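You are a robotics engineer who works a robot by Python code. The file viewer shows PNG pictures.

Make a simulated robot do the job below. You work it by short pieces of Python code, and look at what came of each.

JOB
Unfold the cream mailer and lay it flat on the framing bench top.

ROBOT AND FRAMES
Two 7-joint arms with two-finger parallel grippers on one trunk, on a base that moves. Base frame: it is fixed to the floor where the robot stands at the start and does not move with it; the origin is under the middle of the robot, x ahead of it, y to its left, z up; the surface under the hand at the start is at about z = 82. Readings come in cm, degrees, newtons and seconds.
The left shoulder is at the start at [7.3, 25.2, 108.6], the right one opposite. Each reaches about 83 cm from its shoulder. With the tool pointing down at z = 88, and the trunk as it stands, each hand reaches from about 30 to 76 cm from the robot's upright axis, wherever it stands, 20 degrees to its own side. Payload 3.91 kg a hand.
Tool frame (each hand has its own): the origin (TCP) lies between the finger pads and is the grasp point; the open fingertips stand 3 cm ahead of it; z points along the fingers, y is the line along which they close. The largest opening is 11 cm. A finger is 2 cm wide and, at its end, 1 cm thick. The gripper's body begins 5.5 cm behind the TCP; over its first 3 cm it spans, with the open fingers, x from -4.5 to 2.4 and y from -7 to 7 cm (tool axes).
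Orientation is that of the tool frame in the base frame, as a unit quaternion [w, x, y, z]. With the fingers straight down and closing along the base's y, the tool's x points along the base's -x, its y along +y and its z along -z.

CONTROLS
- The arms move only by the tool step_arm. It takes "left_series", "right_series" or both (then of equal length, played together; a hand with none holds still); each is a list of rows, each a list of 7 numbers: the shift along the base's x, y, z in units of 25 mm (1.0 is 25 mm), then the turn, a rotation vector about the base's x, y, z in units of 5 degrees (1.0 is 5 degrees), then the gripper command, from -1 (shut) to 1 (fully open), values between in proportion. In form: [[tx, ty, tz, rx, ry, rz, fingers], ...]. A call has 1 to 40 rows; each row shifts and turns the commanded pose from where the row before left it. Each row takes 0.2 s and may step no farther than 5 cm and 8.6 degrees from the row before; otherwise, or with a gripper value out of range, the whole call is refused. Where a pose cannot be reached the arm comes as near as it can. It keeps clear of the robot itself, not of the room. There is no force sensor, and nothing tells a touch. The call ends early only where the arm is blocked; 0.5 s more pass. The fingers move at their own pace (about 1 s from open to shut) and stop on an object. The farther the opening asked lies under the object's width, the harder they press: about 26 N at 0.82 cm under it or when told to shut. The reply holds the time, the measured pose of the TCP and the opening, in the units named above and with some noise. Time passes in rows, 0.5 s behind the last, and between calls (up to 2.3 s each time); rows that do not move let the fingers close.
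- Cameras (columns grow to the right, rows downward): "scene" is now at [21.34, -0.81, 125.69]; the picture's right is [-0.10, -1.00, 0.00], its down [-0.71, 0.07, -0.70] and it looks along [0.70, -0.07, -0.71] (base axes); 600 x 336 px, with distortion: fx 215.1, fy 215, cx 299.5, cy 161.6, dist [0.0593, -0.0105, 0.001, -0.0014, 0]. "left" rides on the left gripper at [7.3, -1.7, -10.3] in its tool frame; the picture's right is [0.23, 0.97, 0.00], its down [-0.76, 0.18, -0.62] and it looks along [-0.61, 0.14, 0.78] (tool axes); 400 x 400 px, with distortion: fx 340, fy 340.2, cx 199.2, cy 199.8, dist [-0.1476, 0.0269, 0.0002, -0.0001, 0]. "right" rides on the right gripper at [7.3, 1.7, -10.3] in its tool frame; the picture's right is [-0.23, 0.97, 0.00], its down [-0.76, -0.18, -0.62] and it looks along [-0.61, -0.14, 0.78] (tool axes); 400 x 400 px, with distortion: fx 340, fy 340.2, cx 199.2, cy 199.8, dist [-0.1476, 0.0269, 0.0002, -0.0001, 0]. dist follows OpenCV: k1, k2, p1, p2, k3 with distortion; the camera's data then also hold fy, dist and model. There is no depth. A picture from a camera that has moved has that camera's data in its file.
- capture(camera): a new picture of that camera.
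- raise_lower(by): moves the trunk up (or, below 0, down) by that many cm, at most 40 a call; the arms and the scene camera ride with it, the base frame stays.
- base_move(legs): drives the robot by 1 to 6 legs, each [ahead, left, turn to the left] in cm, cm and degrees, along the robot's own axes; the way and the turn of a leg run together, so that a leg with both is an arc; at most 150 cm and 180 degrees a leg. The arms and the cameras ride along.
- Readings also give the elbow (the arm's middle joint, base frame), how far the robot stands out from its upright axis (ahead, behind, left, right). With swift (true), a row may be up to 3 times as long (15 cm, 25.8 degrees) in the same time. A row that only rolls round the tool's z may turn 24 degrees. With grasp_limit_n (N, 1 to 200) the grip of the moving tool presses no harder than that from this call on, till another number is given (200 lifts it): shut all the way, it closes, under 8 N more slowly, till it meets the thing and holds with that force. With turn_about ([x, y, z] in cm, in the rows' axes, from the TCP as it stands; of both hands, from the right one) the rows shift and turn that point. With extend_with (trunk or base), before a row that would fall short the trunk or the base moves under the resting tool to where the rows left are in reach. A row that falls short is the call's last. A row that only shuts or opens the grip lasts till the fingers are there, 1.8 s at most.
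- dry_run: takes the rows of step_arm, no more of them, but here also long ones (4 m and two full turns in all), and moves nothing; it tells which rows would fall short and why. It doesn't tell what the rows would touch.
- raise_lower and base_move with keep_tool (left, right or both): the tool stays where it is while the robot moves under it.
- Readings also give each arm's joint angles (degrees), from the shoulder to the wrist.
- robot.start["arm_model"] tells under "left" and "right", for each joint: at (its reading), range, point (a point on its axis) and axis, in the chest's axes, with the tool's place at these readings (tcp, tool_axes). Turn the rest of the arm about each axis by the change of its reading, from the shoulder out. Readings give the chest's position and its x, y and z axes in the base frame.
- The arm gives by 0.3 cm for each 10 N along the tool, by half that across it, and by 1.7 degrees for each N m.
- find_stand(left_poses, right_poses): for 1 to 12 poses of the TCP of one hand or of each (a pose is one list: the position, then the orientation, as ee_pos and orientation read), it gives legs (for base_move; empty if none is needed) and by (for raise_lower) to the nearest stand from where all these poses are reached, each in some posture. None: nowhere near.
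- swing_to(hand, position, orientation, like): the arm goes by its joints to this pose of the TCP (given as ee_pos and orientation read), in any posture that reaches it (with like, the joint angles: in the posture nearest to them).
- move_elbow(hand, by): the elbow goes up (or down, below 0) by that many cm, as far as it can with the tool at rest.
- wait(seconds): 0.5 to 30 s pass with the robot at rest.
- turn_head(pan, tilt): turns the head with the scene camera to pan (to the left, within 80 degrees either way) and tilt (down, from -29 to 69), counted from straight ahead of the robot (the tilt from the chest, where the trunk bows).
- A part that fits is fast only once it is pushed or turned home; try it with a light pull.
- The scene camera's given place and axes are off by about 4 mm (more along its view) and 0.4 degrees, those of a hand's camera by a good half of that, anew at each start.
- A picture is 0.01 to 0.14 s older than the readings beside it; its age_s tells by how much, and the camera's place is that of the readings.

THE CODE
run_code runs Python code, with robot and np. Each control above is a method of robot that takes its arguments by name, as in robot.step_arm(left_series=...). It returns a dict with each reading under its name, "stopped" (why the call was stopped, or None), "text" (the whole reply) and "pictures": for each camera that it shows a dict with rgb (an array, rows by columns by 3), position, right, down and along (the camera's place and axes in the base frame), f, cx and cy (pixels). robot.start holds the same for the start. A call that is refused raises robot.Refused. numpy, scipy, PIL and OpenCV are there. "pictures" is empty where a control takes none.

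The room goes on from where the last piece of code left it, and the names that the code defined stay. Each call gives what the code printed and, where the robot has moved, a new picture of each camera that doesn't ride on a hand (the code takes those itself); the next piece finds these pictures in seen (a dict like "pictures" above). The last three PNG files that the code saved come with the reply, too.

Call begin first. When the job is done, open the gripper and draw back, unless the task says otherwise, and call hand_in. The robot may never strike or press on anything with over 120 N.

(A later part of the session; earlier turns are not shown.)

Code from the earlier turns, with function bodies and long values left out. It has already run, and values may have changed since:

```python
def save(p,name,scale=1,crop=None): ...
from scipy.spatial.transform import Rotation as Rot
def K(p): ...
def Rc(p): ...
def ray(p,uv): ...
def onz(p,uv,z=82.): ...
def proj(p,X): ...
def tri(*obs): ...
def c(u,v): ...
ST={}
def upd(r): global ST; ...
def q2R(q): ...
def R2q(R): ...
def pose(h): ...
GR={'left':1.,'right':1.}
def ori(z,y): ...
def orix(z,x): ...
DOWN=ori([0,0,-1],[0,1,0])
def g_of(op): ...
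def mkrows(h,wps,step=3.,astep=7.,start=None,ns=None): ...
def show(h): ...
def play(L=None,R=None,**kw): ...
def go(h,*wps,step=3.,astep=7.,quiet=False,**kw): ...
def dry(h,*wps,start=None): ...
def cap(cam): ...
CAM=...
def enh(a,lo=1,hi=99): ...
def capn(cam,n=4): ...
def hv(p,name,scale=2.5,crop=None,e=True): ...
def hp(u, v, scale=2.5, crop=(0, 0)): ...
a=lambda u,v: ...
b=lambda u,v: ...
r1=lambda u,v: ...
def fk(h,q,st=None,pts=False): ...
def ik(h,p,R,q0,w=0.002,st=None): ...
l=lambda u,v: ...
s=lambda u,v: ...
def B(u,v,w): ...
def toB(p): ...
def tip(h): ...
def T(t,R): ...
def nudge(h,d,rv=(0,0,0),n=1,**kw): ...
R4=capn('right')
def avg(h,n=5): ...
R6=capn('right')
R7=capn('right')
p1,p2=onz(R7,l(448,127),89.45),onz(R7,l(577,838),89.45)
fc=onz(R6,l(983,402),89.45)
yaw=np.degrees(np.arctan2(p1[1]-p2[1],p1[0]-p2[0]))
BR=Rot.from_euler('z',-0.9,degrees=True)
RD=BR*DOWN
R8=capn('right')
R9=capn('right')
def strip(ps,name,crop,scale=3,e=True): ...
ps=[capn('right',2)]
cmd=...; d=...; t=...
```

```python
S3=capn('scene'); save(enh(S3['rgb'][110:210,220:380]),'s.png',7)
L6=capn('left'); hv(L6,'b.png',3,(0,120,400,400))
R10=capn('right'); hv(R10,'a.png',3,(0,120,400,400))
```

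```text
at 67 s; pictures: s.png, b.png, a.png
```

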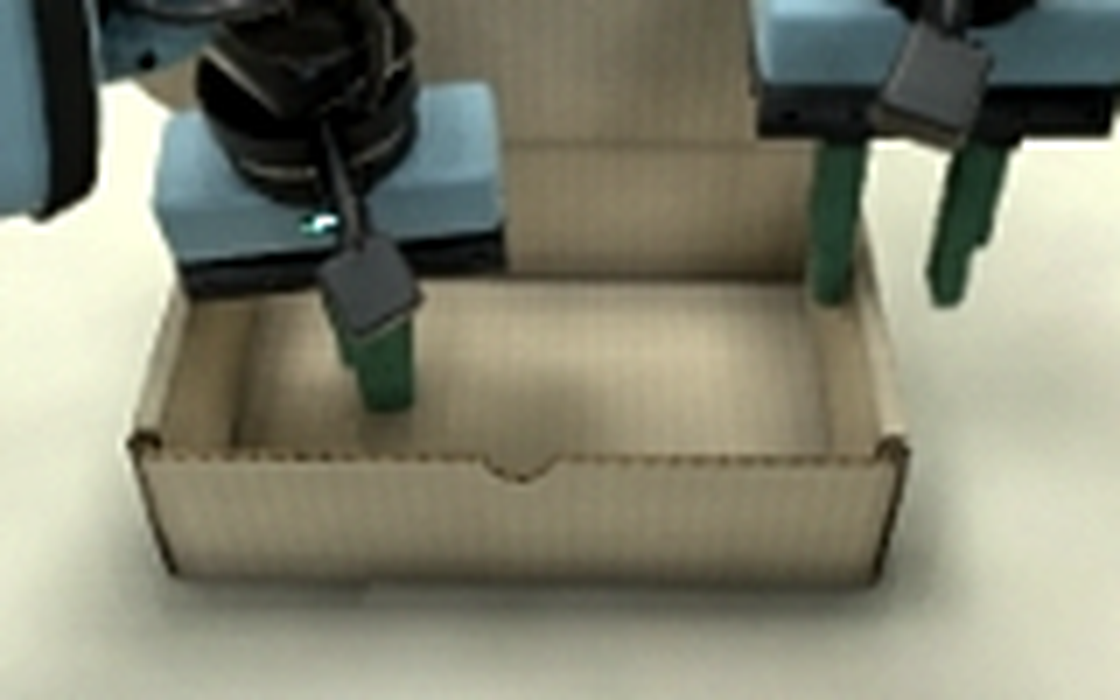

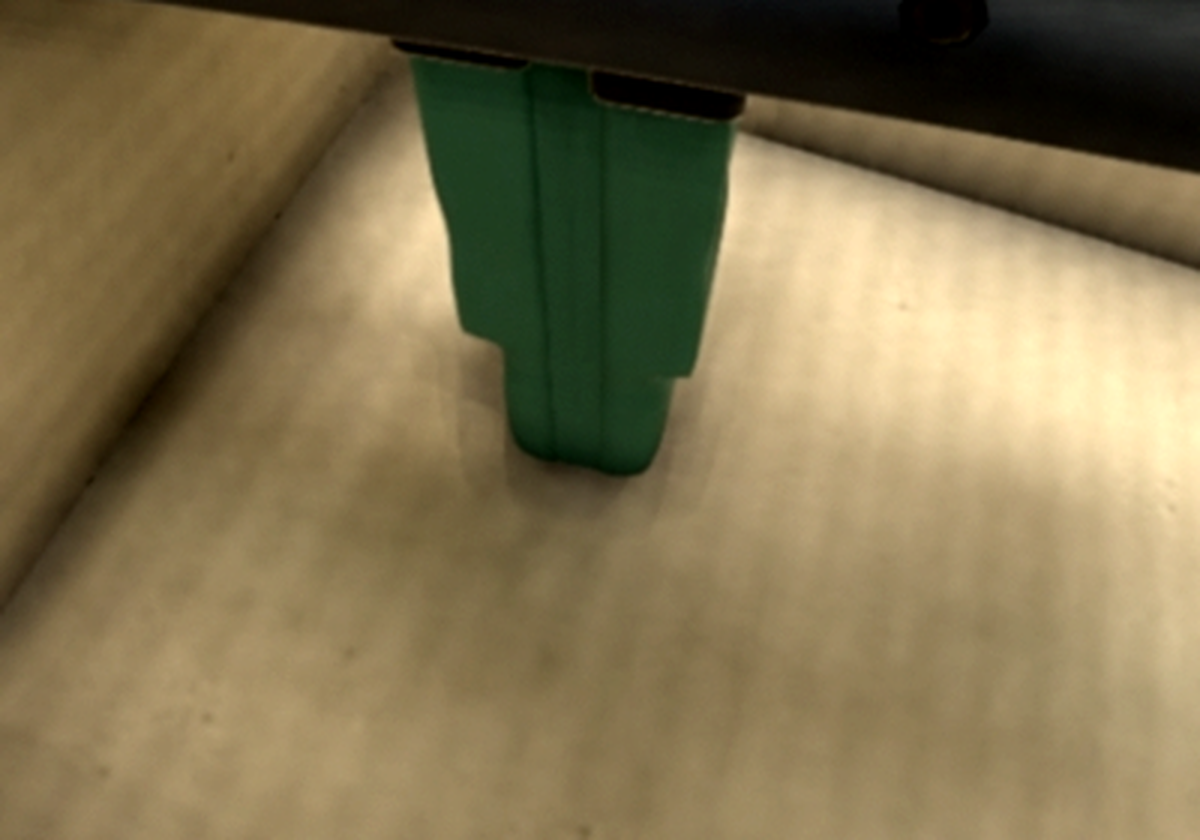

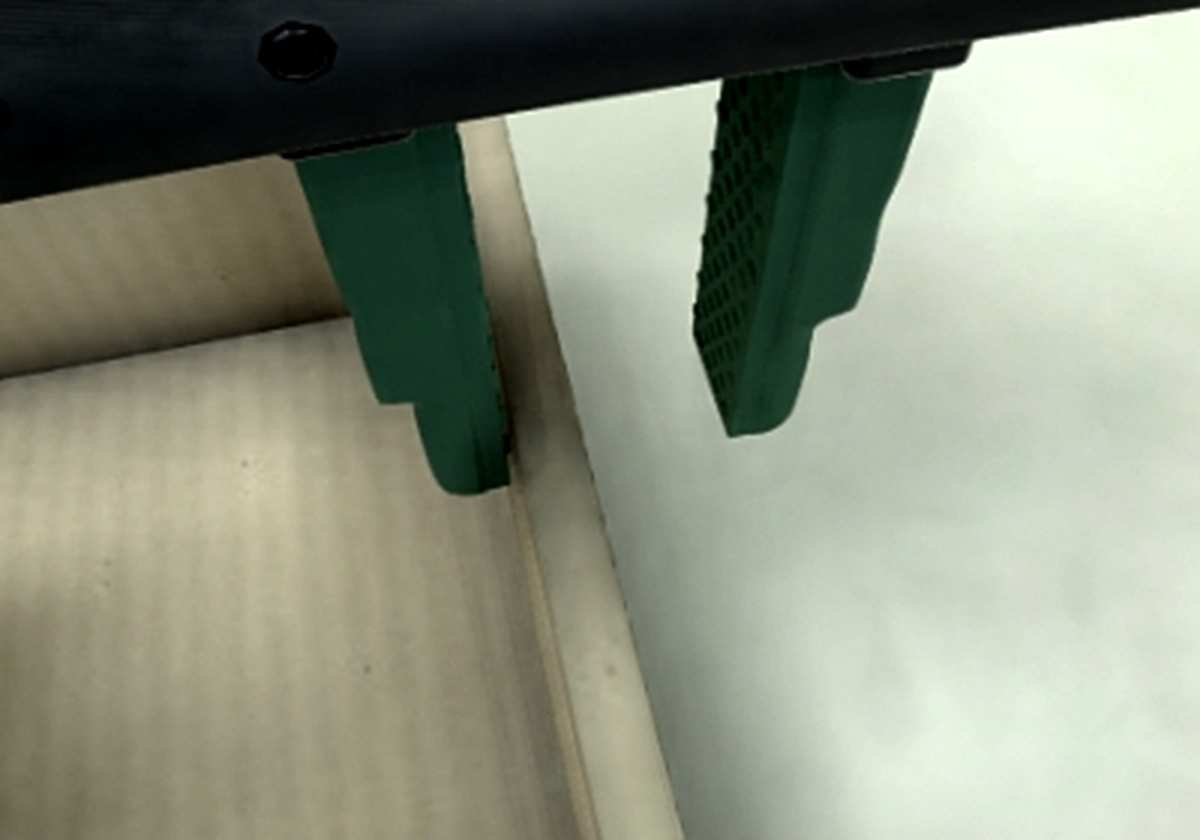

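```python
nudge('right',BR.apply([0,1.2,0])); nudge('right',[0,0,6],n=3)
RP=BR*ori([0,np.sin(np.radians(40)),-np.cos(np.radians(40))],[1,0,0])
go('right',([54,-16,102],None,3),([53,-14,100],RP,3))
nudge('left',[0,0,2.5],n=2)
RLh=BR*ori([0.04,-0.14,-1],[0,1,0])
go('left',(T(B(2.4,0.8,1.6),RLh),RLh),step=1.5)
t0=toB(tip('left')); print(t0)
nudge('left',[0,0,0.3-t0[2]],n=3); print(toB(tip('left')))
nudge('left',[0,0,-.5],n=1); print(toB(tip('left')))
go('right',(T(B(-8.5,-5.5,9.6),RP),RP,3),step=2)
R11=capn('right'); hv(R11,'a.png',3,(0,120,400,400))
```

```text
right p [ 52.97 -14.09  99.83] z [ 0.01  0.64 -0.77] y [ 1.   -0.02 -0.01] open 3.01 j [121.8, 48.2, -81.2, 99.3, -62.5, 68.2, -40.6] elb [31.8, -48.14, 109.56]
left p [64.82  2.54 86.49] z [ 0.04 -0.13 -0.99] y [ 0.02  0.99 -0.13] open 0.01 j [120.4, 4.9, -96.2, 51.2, -82.6, 77.7, -135.5] elb [40.89, 24.86, 108.06]
[2.37 0.78 1.52]
[2.48 0.7  0.48]
[2.4  0.86 0.37]
right p [53.97 -5.93 94.05] z [ 0.02  0.65 -0.76] y [ 1.   -0.02  0.  ] open 3.01 j [118.9, 37.4, -86.3, 96.8, -69.4, 58.2, -35.4] elb [35.64, -43.08, 107.29]
at 78 s; pictures: scene, a.png
```

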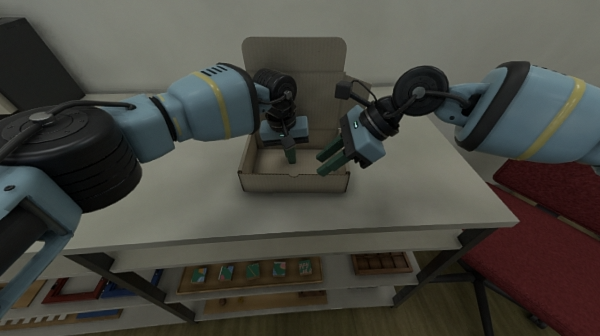

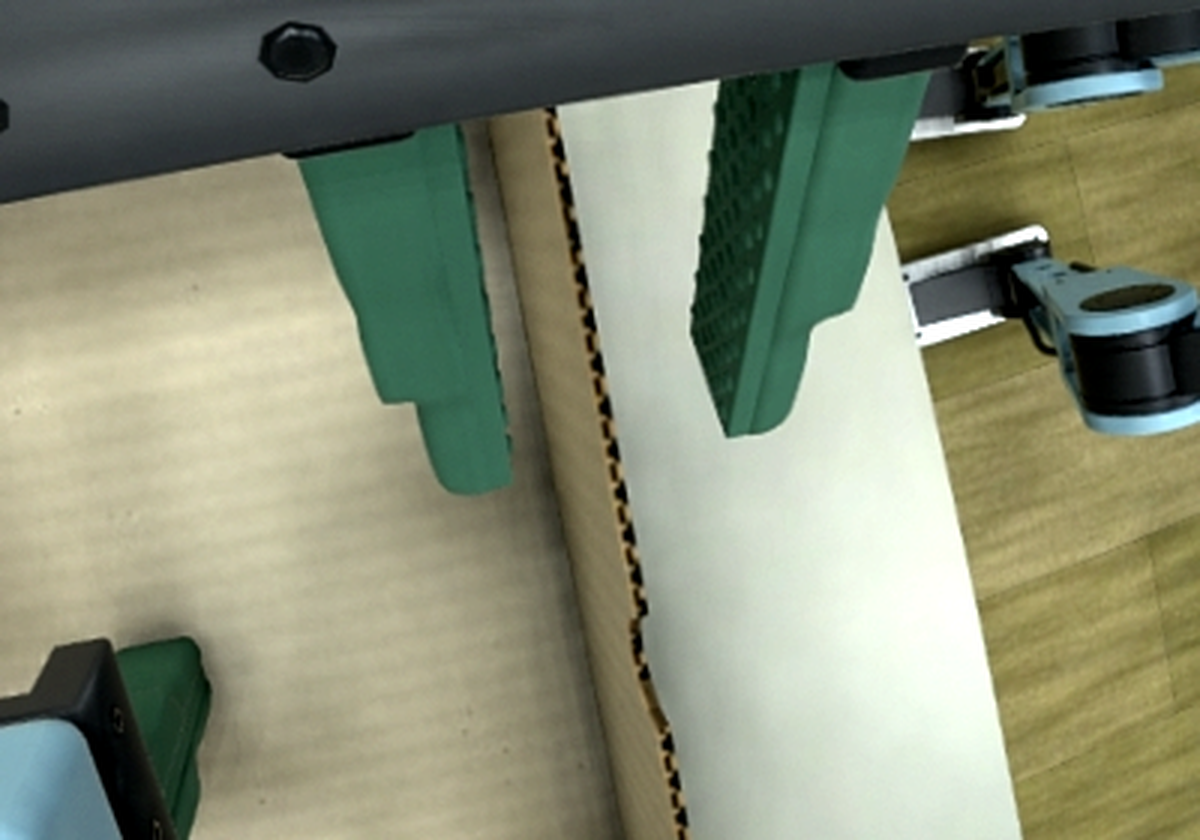

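```python
nudge('left',[0,0,-.5],n=1); print('left',toB(tip('left')))
go('right',(T(B(-8.5,-2.8,6.3),RP),RP,3),step=1.5)
cmd=toB(tip('right')); print(cmd)
ps=[capn('scene',3)]
for i in range(8):
    d=np.array([-.2 if i else -1.2,0,0]); nudge('right',BR.apply(d),n=1 if i else 2); cmd+=d
    t=toB(tip('right')); print(i,'cmd',cmd,'lag',t-cmd,'left',toB(tip('left')),ST['right_opening'])
    if t[0]-cmd[0]>0.6: break
ps.append(capn('scene',3))
save(enh(np.concatenate([p['rgb'][125:205,225:365] for p in ps],0)),'s.png',7)
R12=capn('right'); hv(R12,'a.png',3,(0,120,400,400))
```

```text
left [2.4  0.86 0.35]
right p [53.91 -3.05 90.49] z [ 0.01  0.64 -0.77] y [ 1.   -0.01  0.  ] open 3.01 j [116.1, 33.3, -88.2, 95.1, -73.1, 55.0, -34.6] elb [36.8, -41.16, 105.51]
[-8.58 -2.67  6.18]
0 cmd [-9.78 -2.67  6.18] lag [ 0.08 -0.22  0.17] left [2.4  0.86 0.35] 3.01
1 cmd [-9.98 -2.67  6.18] lag [ 0.21 -0.13  0.01] left [2.4  0.86 0.35] 3.05
2 cmd [-10.18  -2.67   6.18] lag [ 0.29 -0.17 -0.08] left [2.4  0.86 0.35] 3.11
3 cmd [-10.38  -2.67   6.18] lag [ 0.44 -0.16 -0.09] left [2.4  0.86 0.34] 3.16
4 cmd [-10.58  -2.67   6.18] lag [ 0.52 -0.18  0.09] left [2.37 0.83 0.35] 3.22
5 cmd [-10.78  -2.67   6.18] lag [ 0.44 -0.16  0.21] left [2.22 0.82 0.31] 3.26
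6 cmd [-10.98  -2.67   6.18] lag [ 0.64 -0.35  0.2 ] left [2.2  0.8  0.31] 3.22
at 83 s; pictures: scene, s.png, a.png
```

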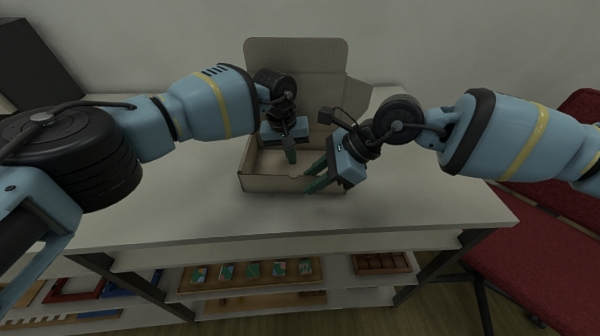

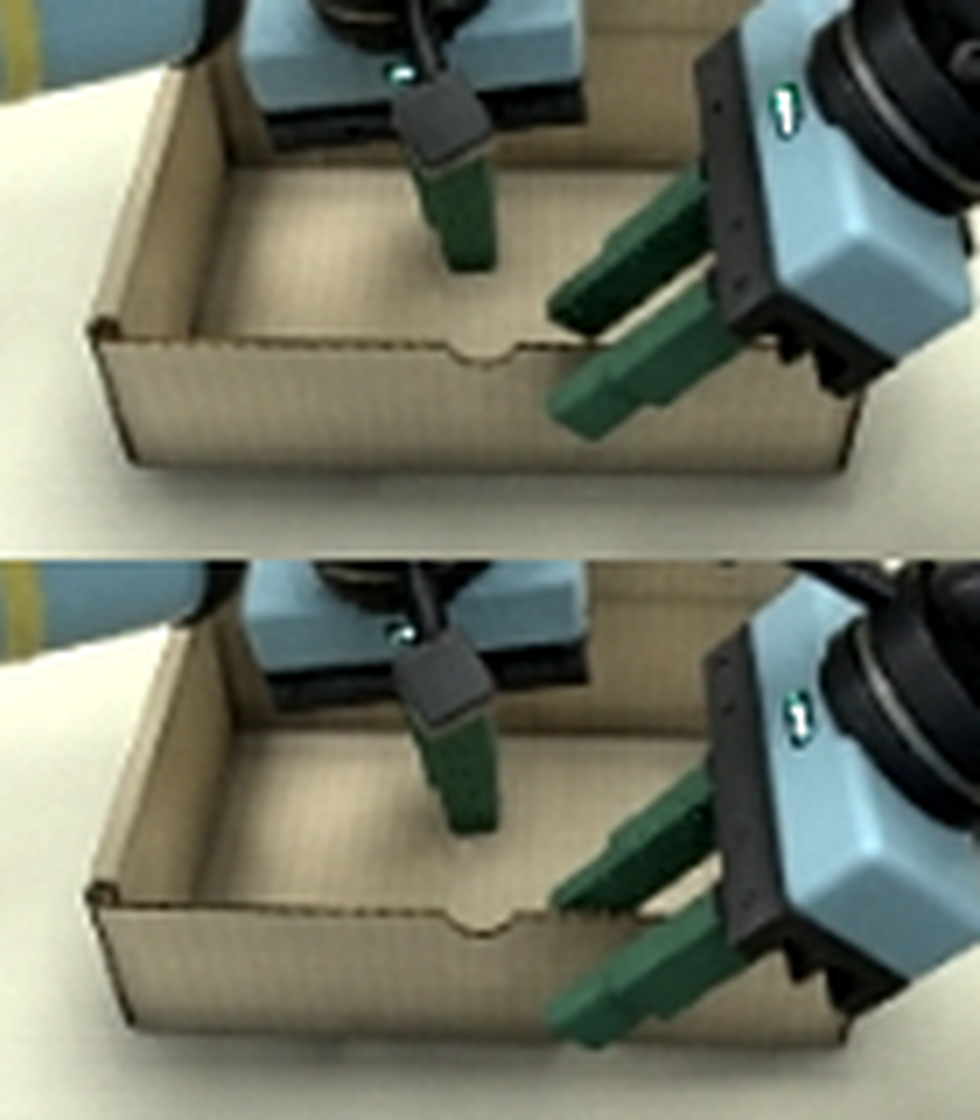

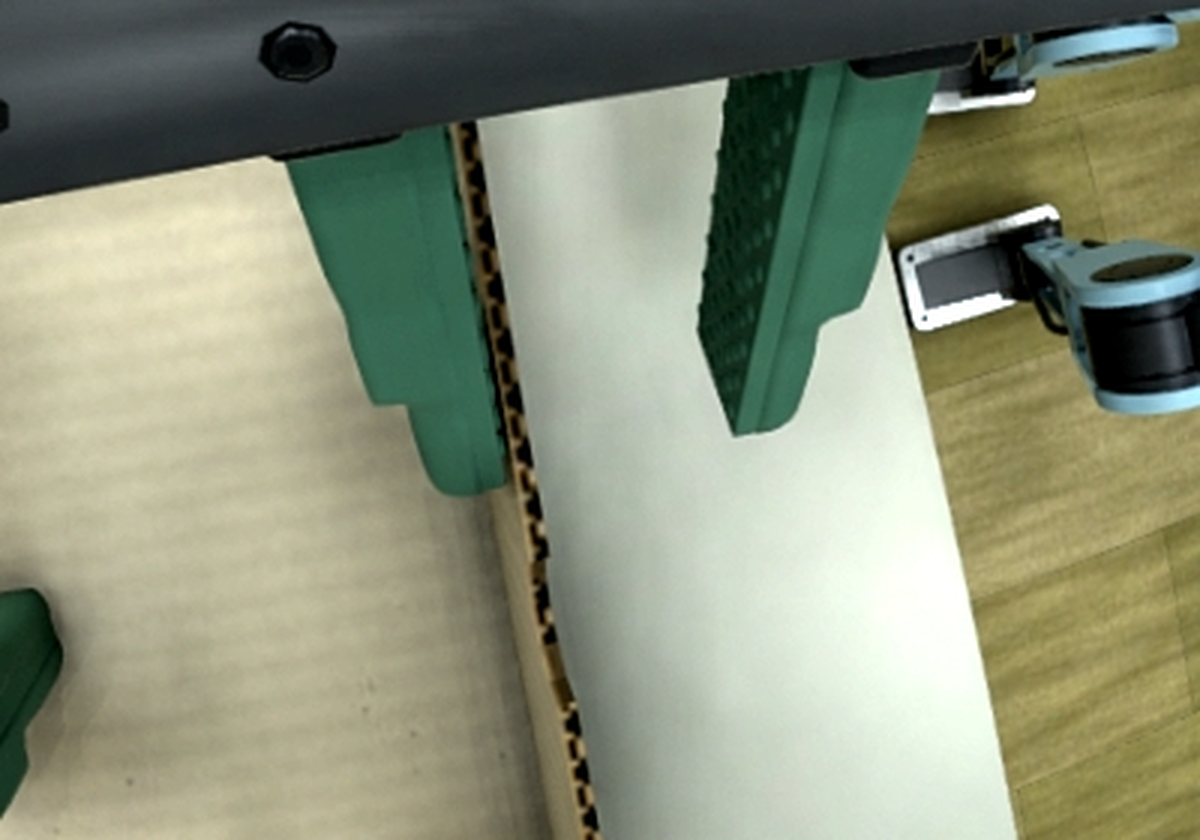

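```python
L7=capn('left'); hv(L7,'a.png',3,(0,120,400,400))
nudge('right',BR.apply([1.5,0,0]),n=2); print(toB(tip('right')),toB(tip('left')))
L8=capn('left'); hv(L8,'b.png',3,(0,120,400,400))
```

```text
[-9.49 -2.77  6.18] [2.19 0.8  0.3 ]
at 84 s; pictures: scene, a.png, b.png
```

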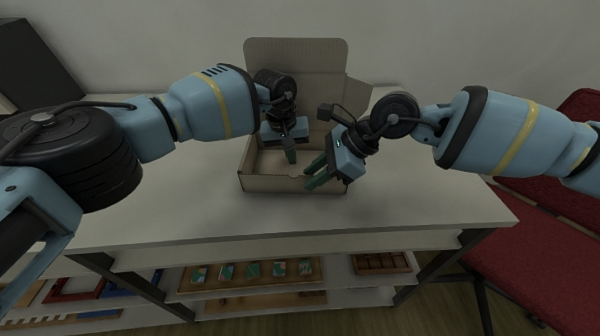

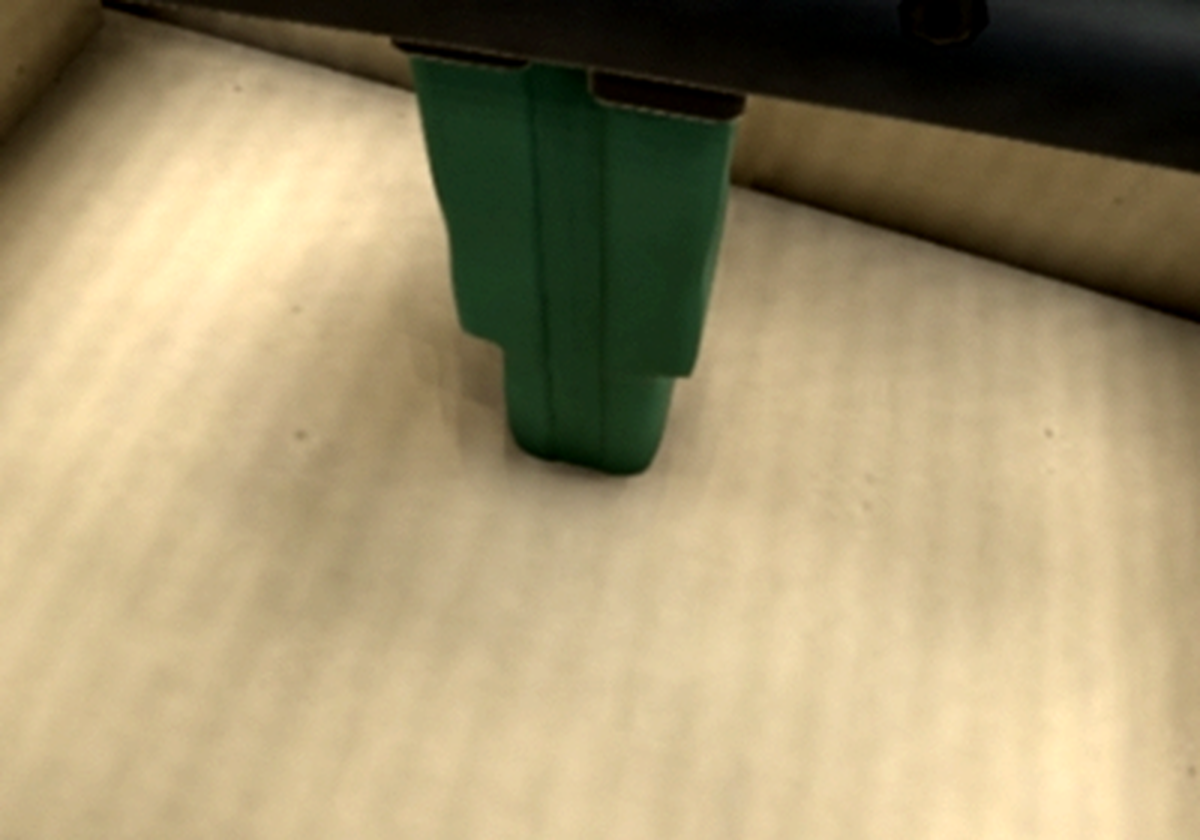

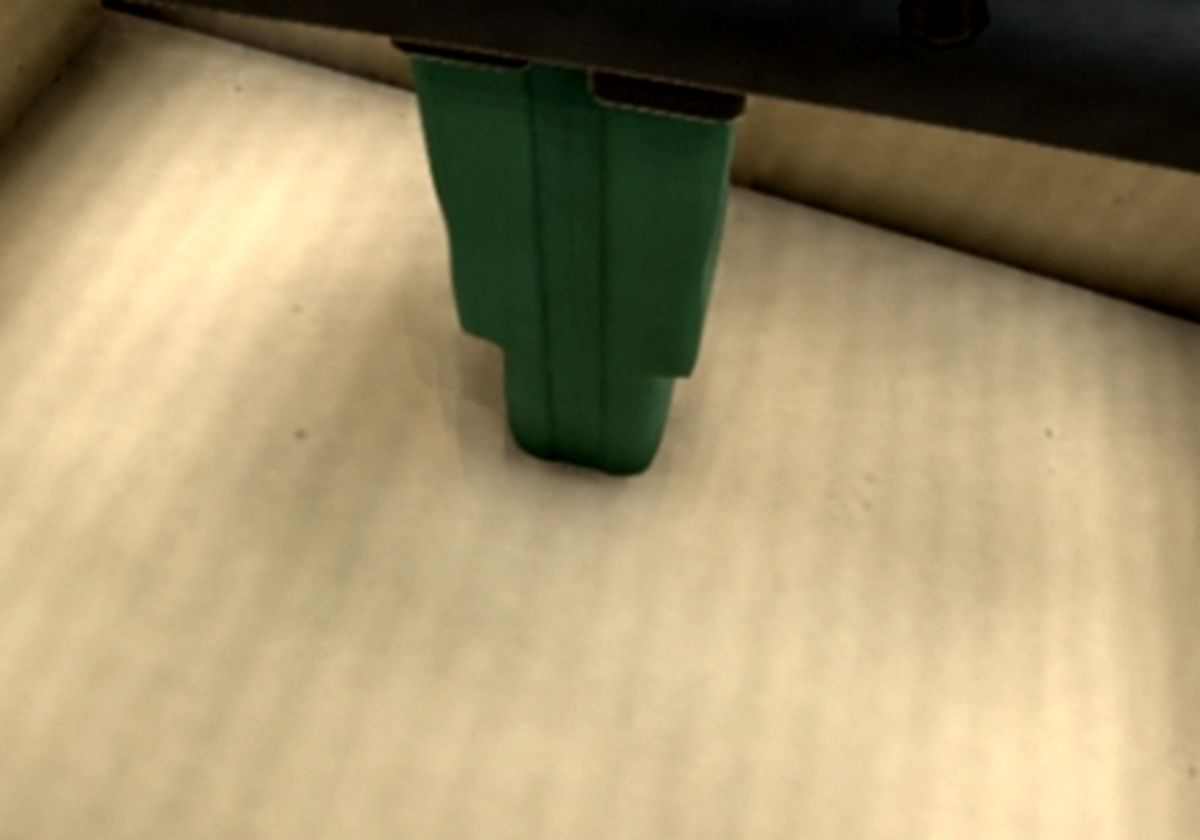

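```python
nudge('right',BR.apply([0.6,0,0])); nudge('right',BR.apply([0,-4,5]),n=3)
nudge('left',[0,0,11],n=4)
go('left',([56,16,104],DOWN,0))
def look(h,target,d,dirv,up,px=(0.55,-0.33)):
    # camera at distance d from target, seeing it at normalized raw coords px
    cp,al=CAM[h]; sg=1 if h=='left' else -1
    rt=np.array([.23*sg,.97,0]); dn=np.array([-.76,.18*sg,-.62])
    v=al+px[0]*rt+px[1]*dn; v/=np.linalg.norm(v)
    dirv=np.array(dirv,float); dirv/=np.linalg.norm(dirv)
    R,_=Rot.align_vectors([dirv,np.array(up,float)/np.linalg.norm(up)],[v,[0,0,-1]],weights=[1e4,1])
    return np.array(target)-dirv*d-R.apply(cp),R
# front right corner from the front, above
RA=BR*ori([0.1,0.0,-1],[0,1,0])
go('right',([54,-12,100],RA,11),(B(-3.5,-12.5,11.5),RA,11))
R13=capn('right',6); hv(R13,'a.png',3,(0,120,400,400)); print(399-proj(R13,B(-8,-12,7.4)))
```

```text
left p [ 55.94  16.09 104.06] z [ 0.01  0.   -1.  ] y [0. 1. 0.] open 0.01 j [138.9, 30.0, -91.3, 84.3, -75.5, 99.0, -124.9] elb [36.3, 39.13, 117.55]
right p [ 58.78 -10.95  93.59] z [ 0.1   0.   -0.99] y [0.01 1.   0.  ] open 10.94 j [125.2, 23.9, -90.7, 83.5, -90.9, 88.7, -119.6] elb [38.88, -35.86, 111.7]
[[218.78 372.83]]
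at 94 s; pictures: scene, a.png
```

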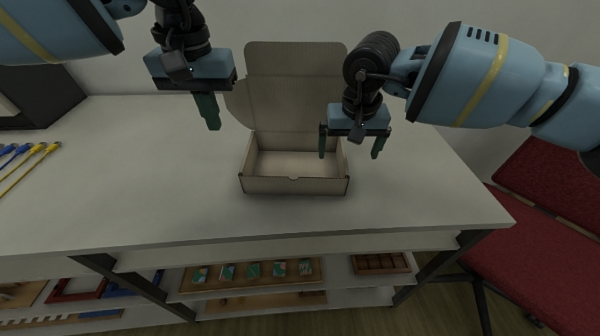

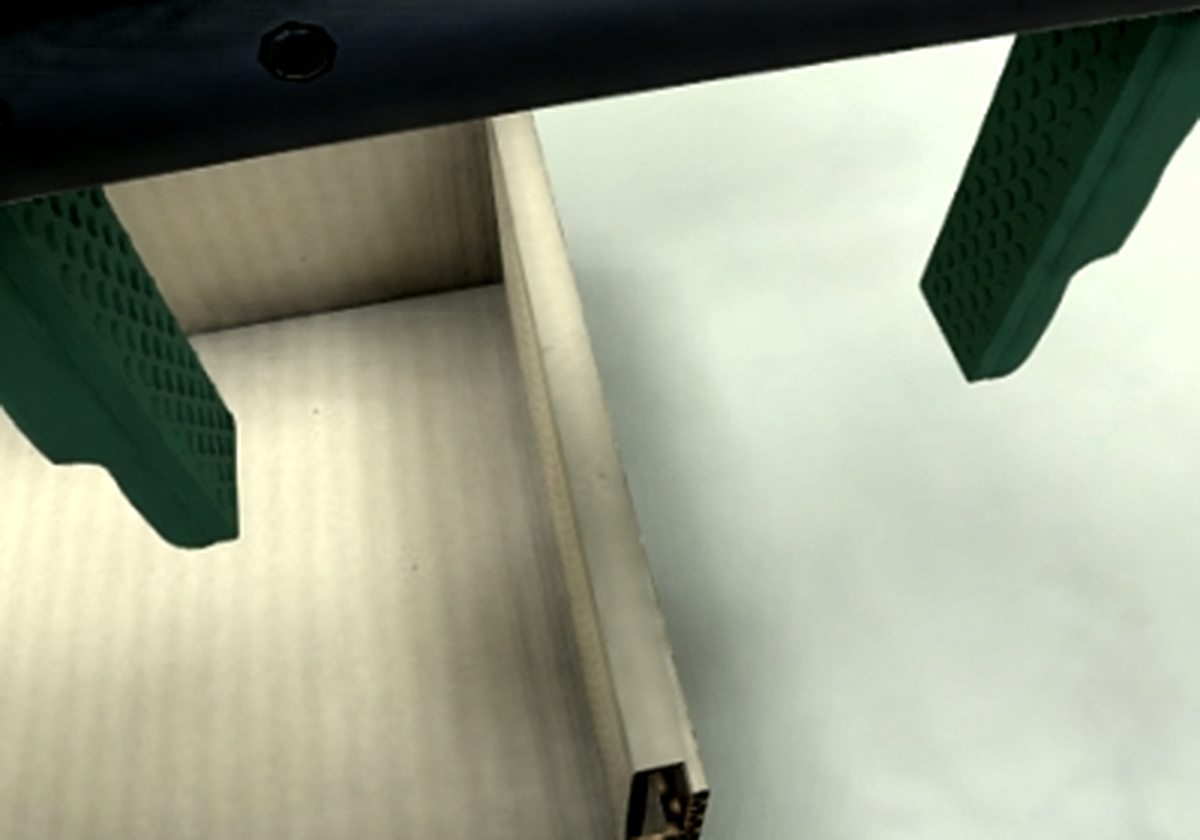

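```python
RA=BR*ori([np.sin(np.radians(35)),0.0,-np.cos(np.radians(35))],[0,1,0])
go('right',(B(-7,-12.0,13),RA,11),(B(-6.5,-12.0,10.0),RA,11))
R14=capn('right',8); c0=(399-proj(R14,B(-8,-12,7.4))[0]).astype(int); print(c0)
hv(R14,'a.png',8,(max(0,c0[0]-70),max(0,min(c0[1]-50,280)),c0[0]+60,min(400,max(0,min(c0[1]-50,280))+120)))
hv(R14,'b.png',3,(0,120,400,400))
```

```text
right p [ 55.77 -10.33  92.06] z [ 0.57 -0.01 -0.82] y [ 0.02  1.   -0.  ] open 10.94 j [124.8, 31.3, -97.2, 112.5, -123.8, 80.3, -93.3] elb [37.06, -39.8, 110.45]
[217 293]
at 96 s; pictures: scene, a.png, b.png
```

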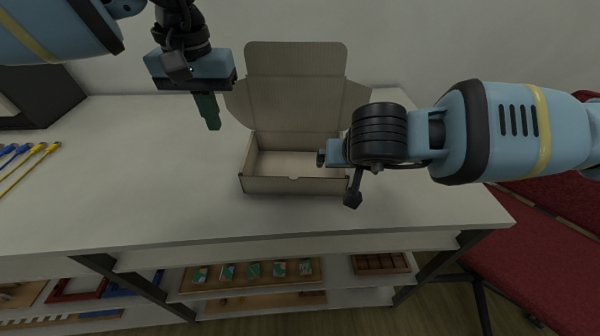

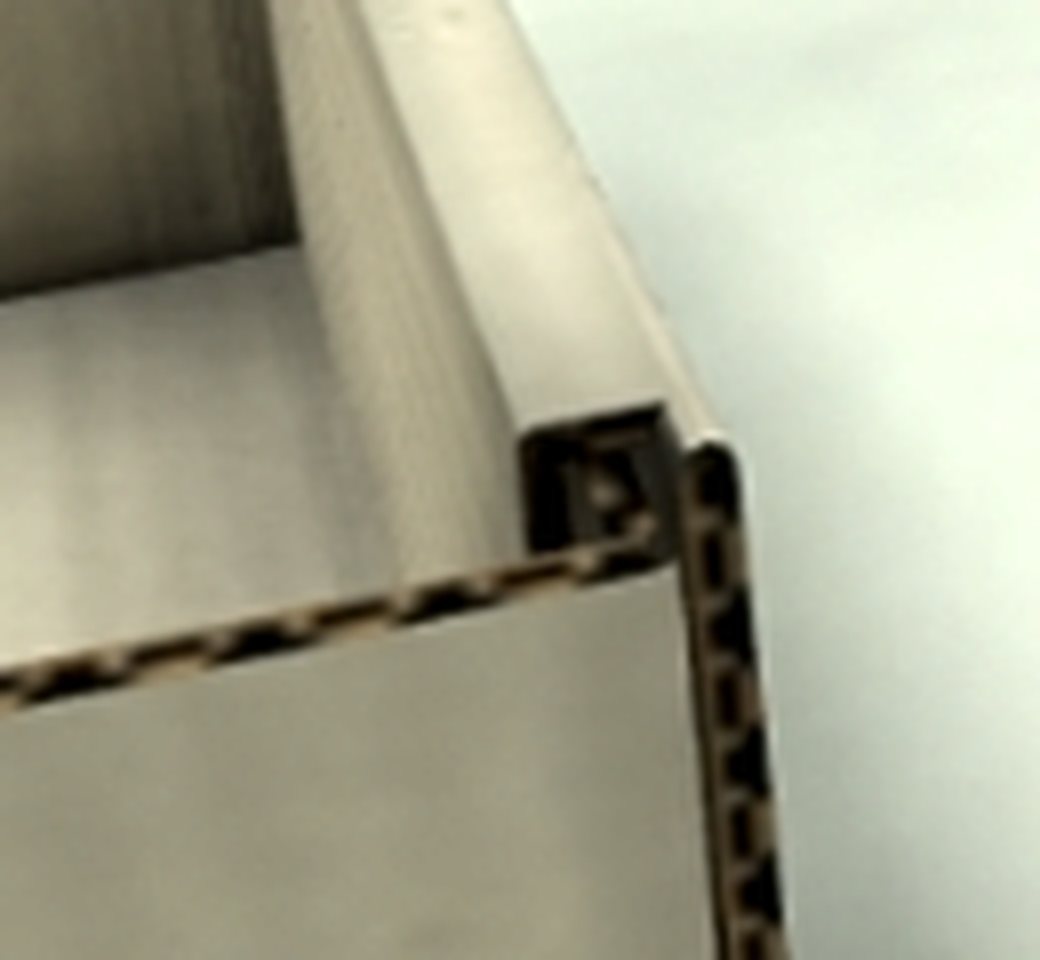

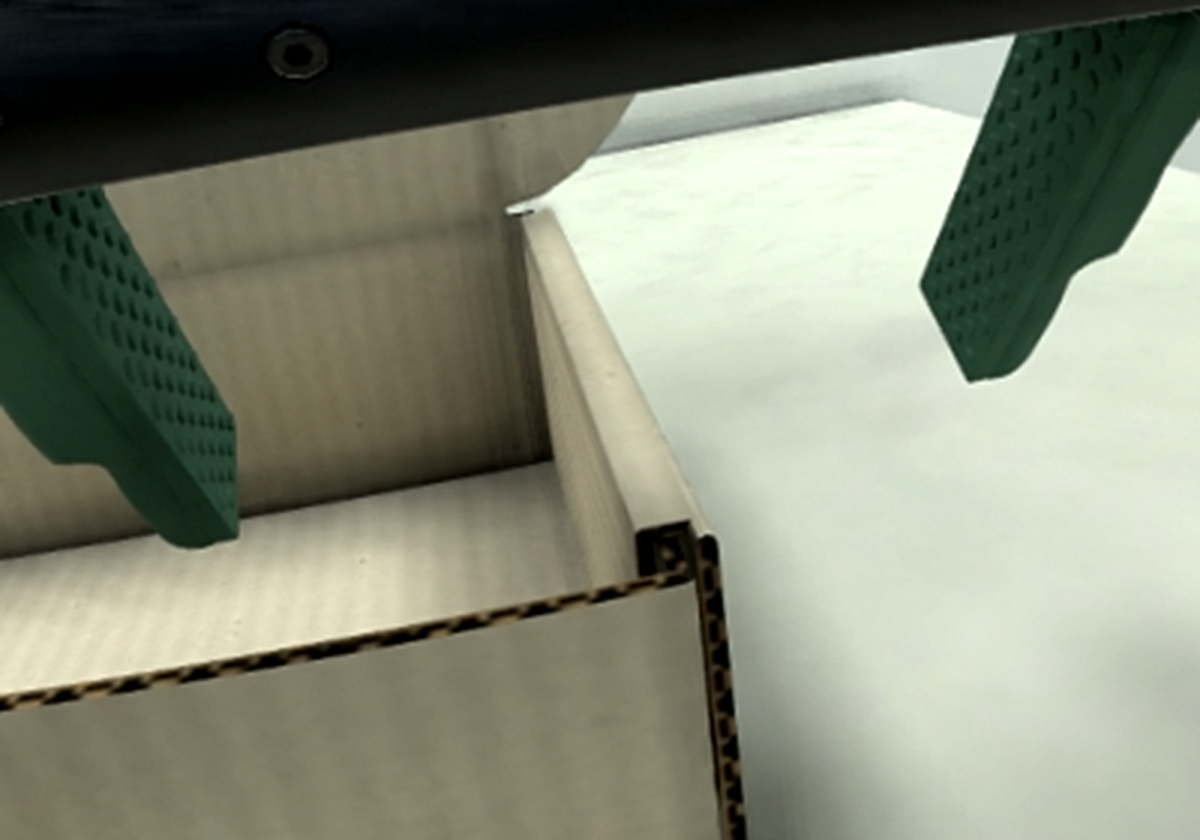

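```python
p1,p2=onz(R13,l(533,112),89.45),onz(R13,l(708,792),89.45); print(p1,p2)
yaw=np.degrees(np.arctan2(p1[1]-p2[1],p1[0]-p2[0])); print(yaw)
print(tri((R13,l(708,792)),(R14,l(717,537))))
BR=Rot.from_euler('z',yaw,degrees=True); BO=np.array([p2[0],p2[1],82])+BR.apply([7.95,12.4,0]); print(BO)
go('right',(B(-8,-14,16),None,11),([52,-30,104],DOWN,0))
def roll(th): return BR*Rot.from_euler('x',th,degrees=True)*DOWN   # th>0: fingers point to +v
Rt=roll(-25)
go('left',([56,0,102],Rt,3),(T(B(-3.5,-11.3,9.3),Rt),Rt,3))
L9=capn('left'); hv(L9,'a.png',3,(0,120,400,400))
print(toB(tip('left')))
```

```text
[ 67.58 -11.48  89.45] [ 53.79 -10.98  89.45]
-2.1082664238199325
(array([ 53.8 , -11.04,  89.35]), [0.05, 0.05])
[62.19  1.12 82.  ]
right p [ 52.11 -30.2  103.95] z [ 0. -0. -1.] y [-0.  1. -0.] open 0.0 j [134.5, 51.8, -86.5, 96.6, -79.6, 103.5, -133.8] elb [29.56, -49.41, 114.95]
left p [58.31 -8.77 94.1 ] z [-0.02 -0.42 -0.91] y [ 0.03  0.91 -0.42] open 3.0 j [120.6, 3.5, -85.8, 63.5, -78.2, 73.1, -123.9] elb [40.67, 24.23, 109.34]
[ -3.52 -11.28   9.37]
at 102 s; pictures: scene, a.png
```

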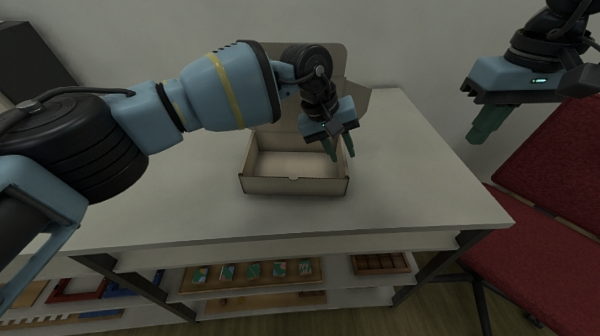

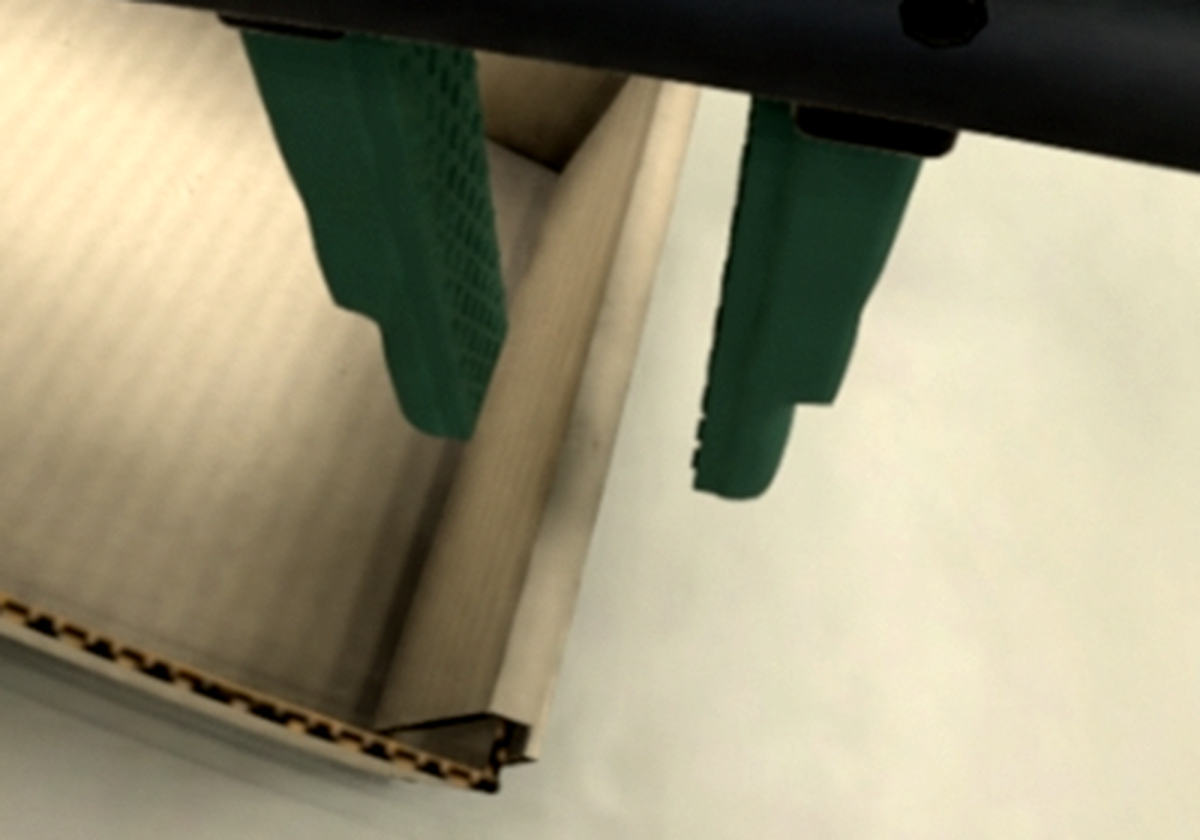

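```python
print(toB(onz(L9,l(538,760),89.4)),toB(onz(L9,l(700,90),89.4)))
go('left',(T(B(-3.5,-12.15,6.3),Rt),Rt,3),step=1)
print(toB(tip('left')))
ps=[capn('left',3)]
def grip(h,op,n=1,**kw):
    g=g_of(op); return play(**{('L' if h=='left' else 'R'):[[0,0,0,0,0,0,g]]*n},**kw)
grip('left',1.6); grip('left',0); print(toB(tip('left')),ST['left_opening'])
ps.append(capn('left',3))
strip(ps,'a.png',(120,200,280,400),4.5)
```

```text
[ -8.2  -12.32   7.4 ] [  5.8  -12.27   7.4 ]
left p [58.22 -9.56 90.97] z [-0.02 -0.43 -0.9 ] y [ 0.04  0.9  -0.43] open 3.0 j [117.8, 2.3, -86.8, 62.4, -79.8, 70.4, -124.6] elb [40.39, 23.56, 107.79]
[ -3.58 -12.1    6.26]
[ -3.52 -12.11   6.42] 1.33
at 104 s; pictures: scene, a.png
```

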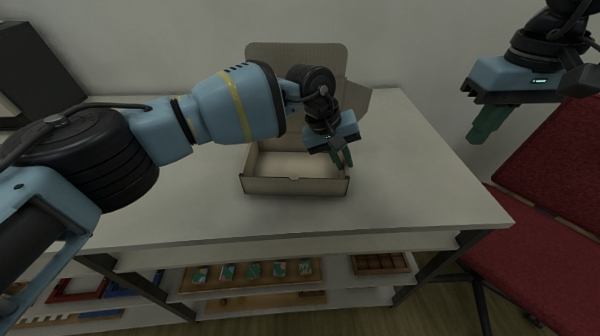

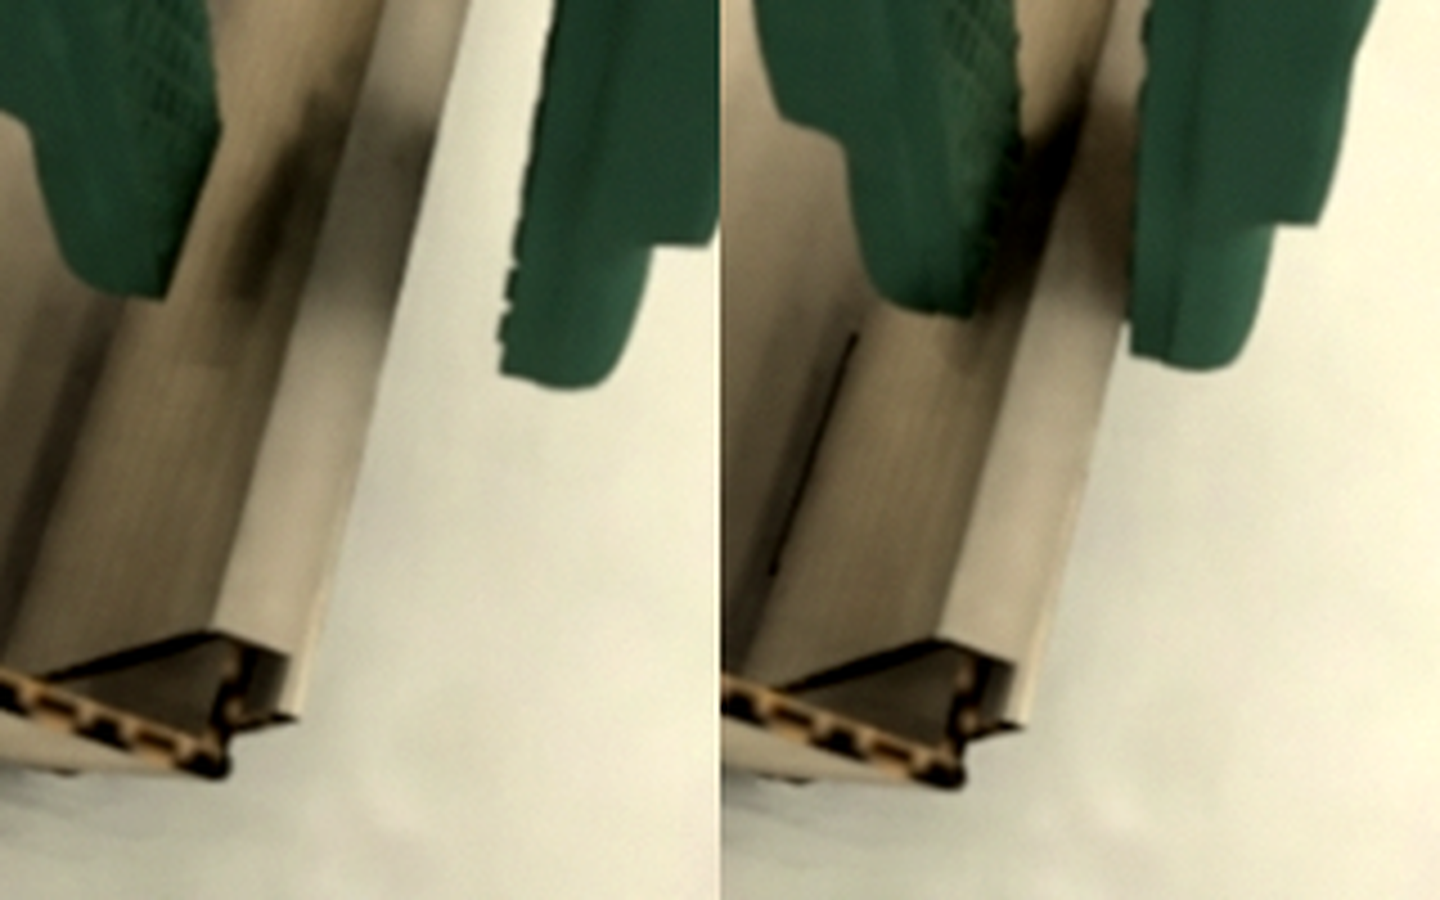

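```python
def turn(h,axis,deg,about,n=1,d=(0,0,0),**kw):
    p,R=pose(h); ax=np.array(axis,float)
    rows=[[*(np.array(d,float)/n/2.5).tolist(),*(ax*deg/n/5).tolist(),GR[h]]]*n
    return play(**{('L' if h=='left' else 'R'):rows},turn_about=(np.array(about)-p).tolist(),**kw)
U=BR.apply([1,0,0]); V=BR.apply([0,1,0])
ps=[]
for i in range(3):
    turn('left',U,6,B(-3.5,-12.35,7.4),n=2); print(toB(tip('left')),ST['left_opening'],pose('left')[1].apply([0,0,1]))
    ps.append(capn('left',3))
strip(ps,'a.png',(120,200,280,400),3.2)
```

```text
[ -3.59 -11.97   6.35] 1.16 [-0.01 -0.32 -0.95]
[ -3.54 -11.88   6.46] 1.07 [-0.01 -0.22 -0.97]
[ -3.62 -11.8    6.63] 0.96 [-0.01 -0.12 -0.99]
at 107 s; pictures: scene, a.png
```

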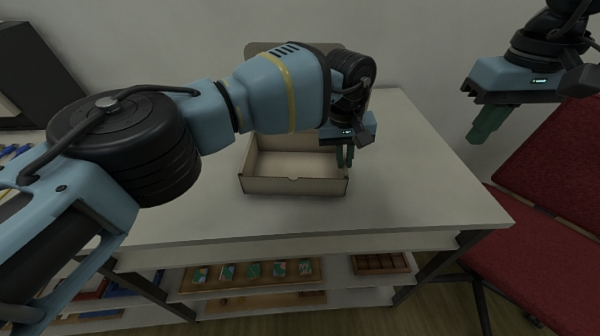

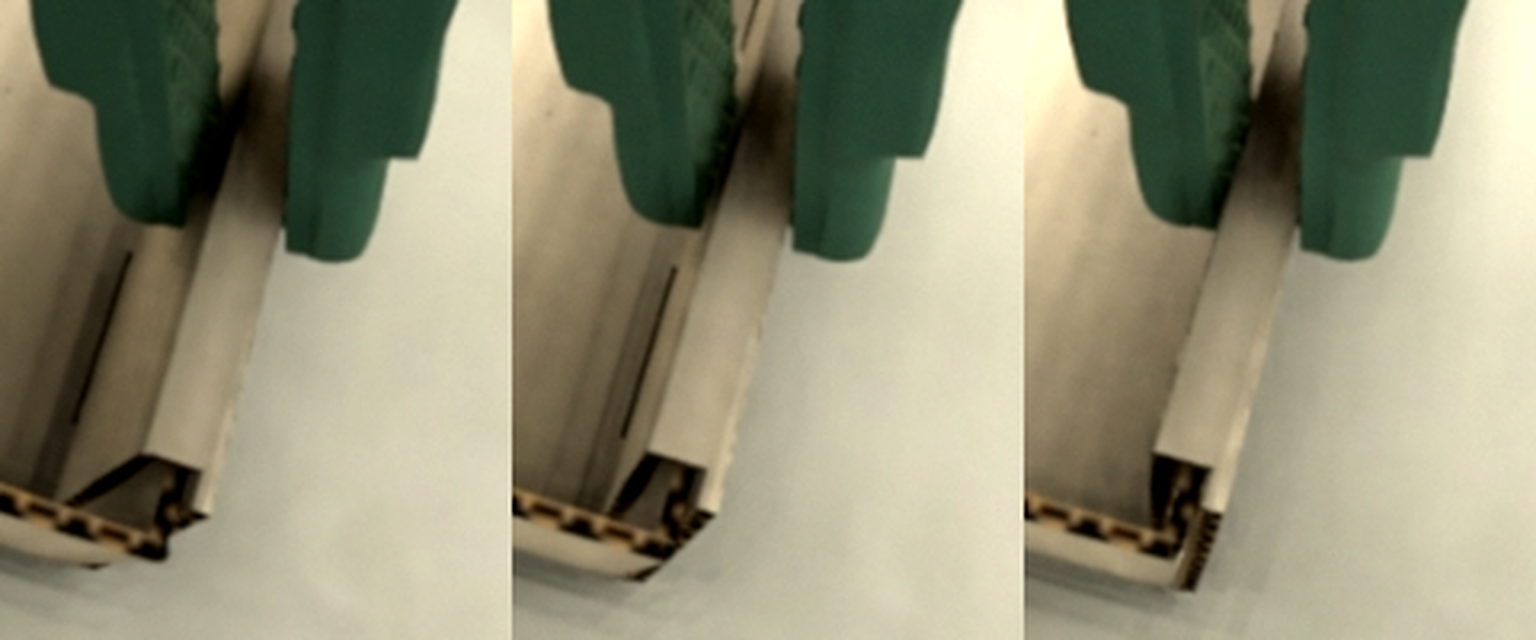

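```python
grip('left',3)
Rt=roll(-25)
go('left',(T(B(-3.5,-11.3,9.3),Rt),Rt,3),step=1.5)
L10=capn('left',6); hv(L10,'a.png',3,(0,120,400,400))
Rt2=BR*ori([0,-np.sin(np.radians(25)),-np.cos(np.radians(25))],[1,0,0])
dry('left',(T(B(-3.5,-8,12),Rt),Rt),(T(B(-1,-7,9),Rt2),Rt2))
```

```text
left p [58.43 -8.69 93.92] z [-0.01 -0.42 -0.91] y [ 0.03  0.91 -0.42] open 3.04 j [120.1, 3.8, -85.3, 64.1, -79.1, 72.8, -123.4] elb [40.55, 24.36, 109.1]
left hand would fall short: row 2 (row 2: joint 7 at its end (1 is at the shoulder); short by 2.0 cm and 44.0 degrees; another posture of the arm reaches the last pose; with extend_with the robot looks for a place from which the rows are in reach)
at 108 s; pictures: scene, a.png
```

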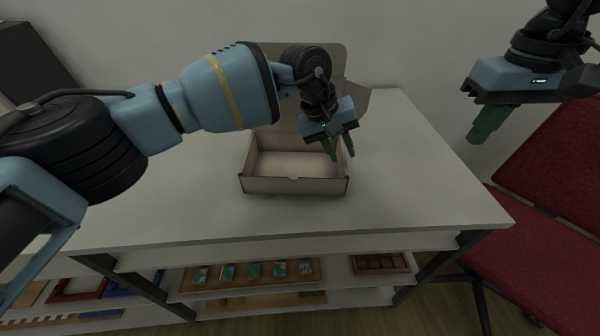

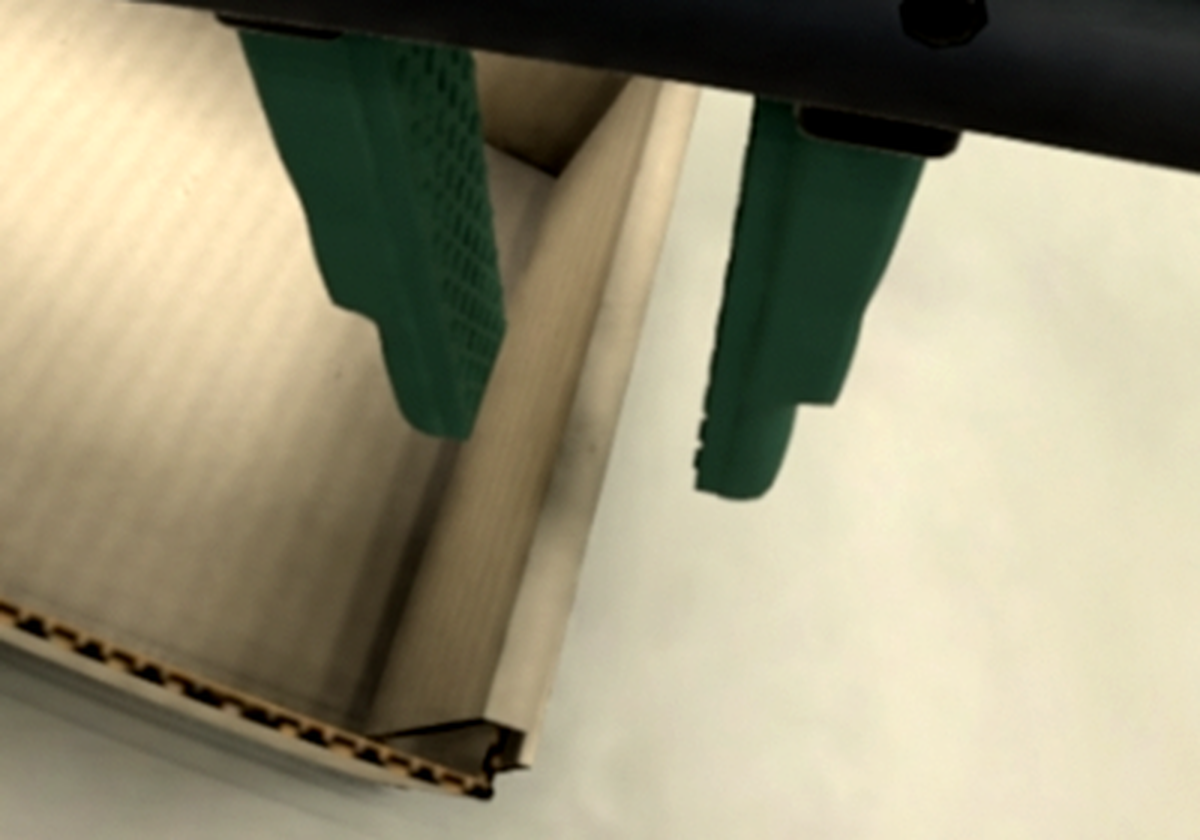

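```python
def edge_at(p,row,u0,u1):
    a=p['rgb'][::-1,::-1].astype(float).mean(2)[row-1:row+2].mean(0)
    g=np.gradient(a)[u0:u1]; i=np.argmax(np.abs(g)); w=np.abs(g[max(0,i-2):i+3]); x=u0+np.arange(max(0,i-2),max(0,i-2)+len(w))@w/w.sum()
    return (399-x,399-row)
for P,n,sp,rg_ in ((R8,'before',(428,659),(200,240)),(R9,'pushed',(369,671),(175,215)),(R10,'drag',(367,668),(175,215))):
    e=edge_at(P,120+150,*rg_); print(n,onz(P,e,89.4),onz(P,l(*sp),82.2),P['position'])
```

```text
before [ 61.83 -11.11  89.4 ] [62.13 -6.97 82.2 ] [ 56.17  -8.72 101.46]
pushed [ 62.07 -11.28  89.4 ] [62.11 -7.11 82.2 ] [ 56.13 -10.1  101.46]
drag [ 61.92 -11.33  89.4 ] [62.08 -7.17 82.2 ] [ 56.11  -9.99 101.22]
at 108 s; pictures: none, as the robot has not moved
```

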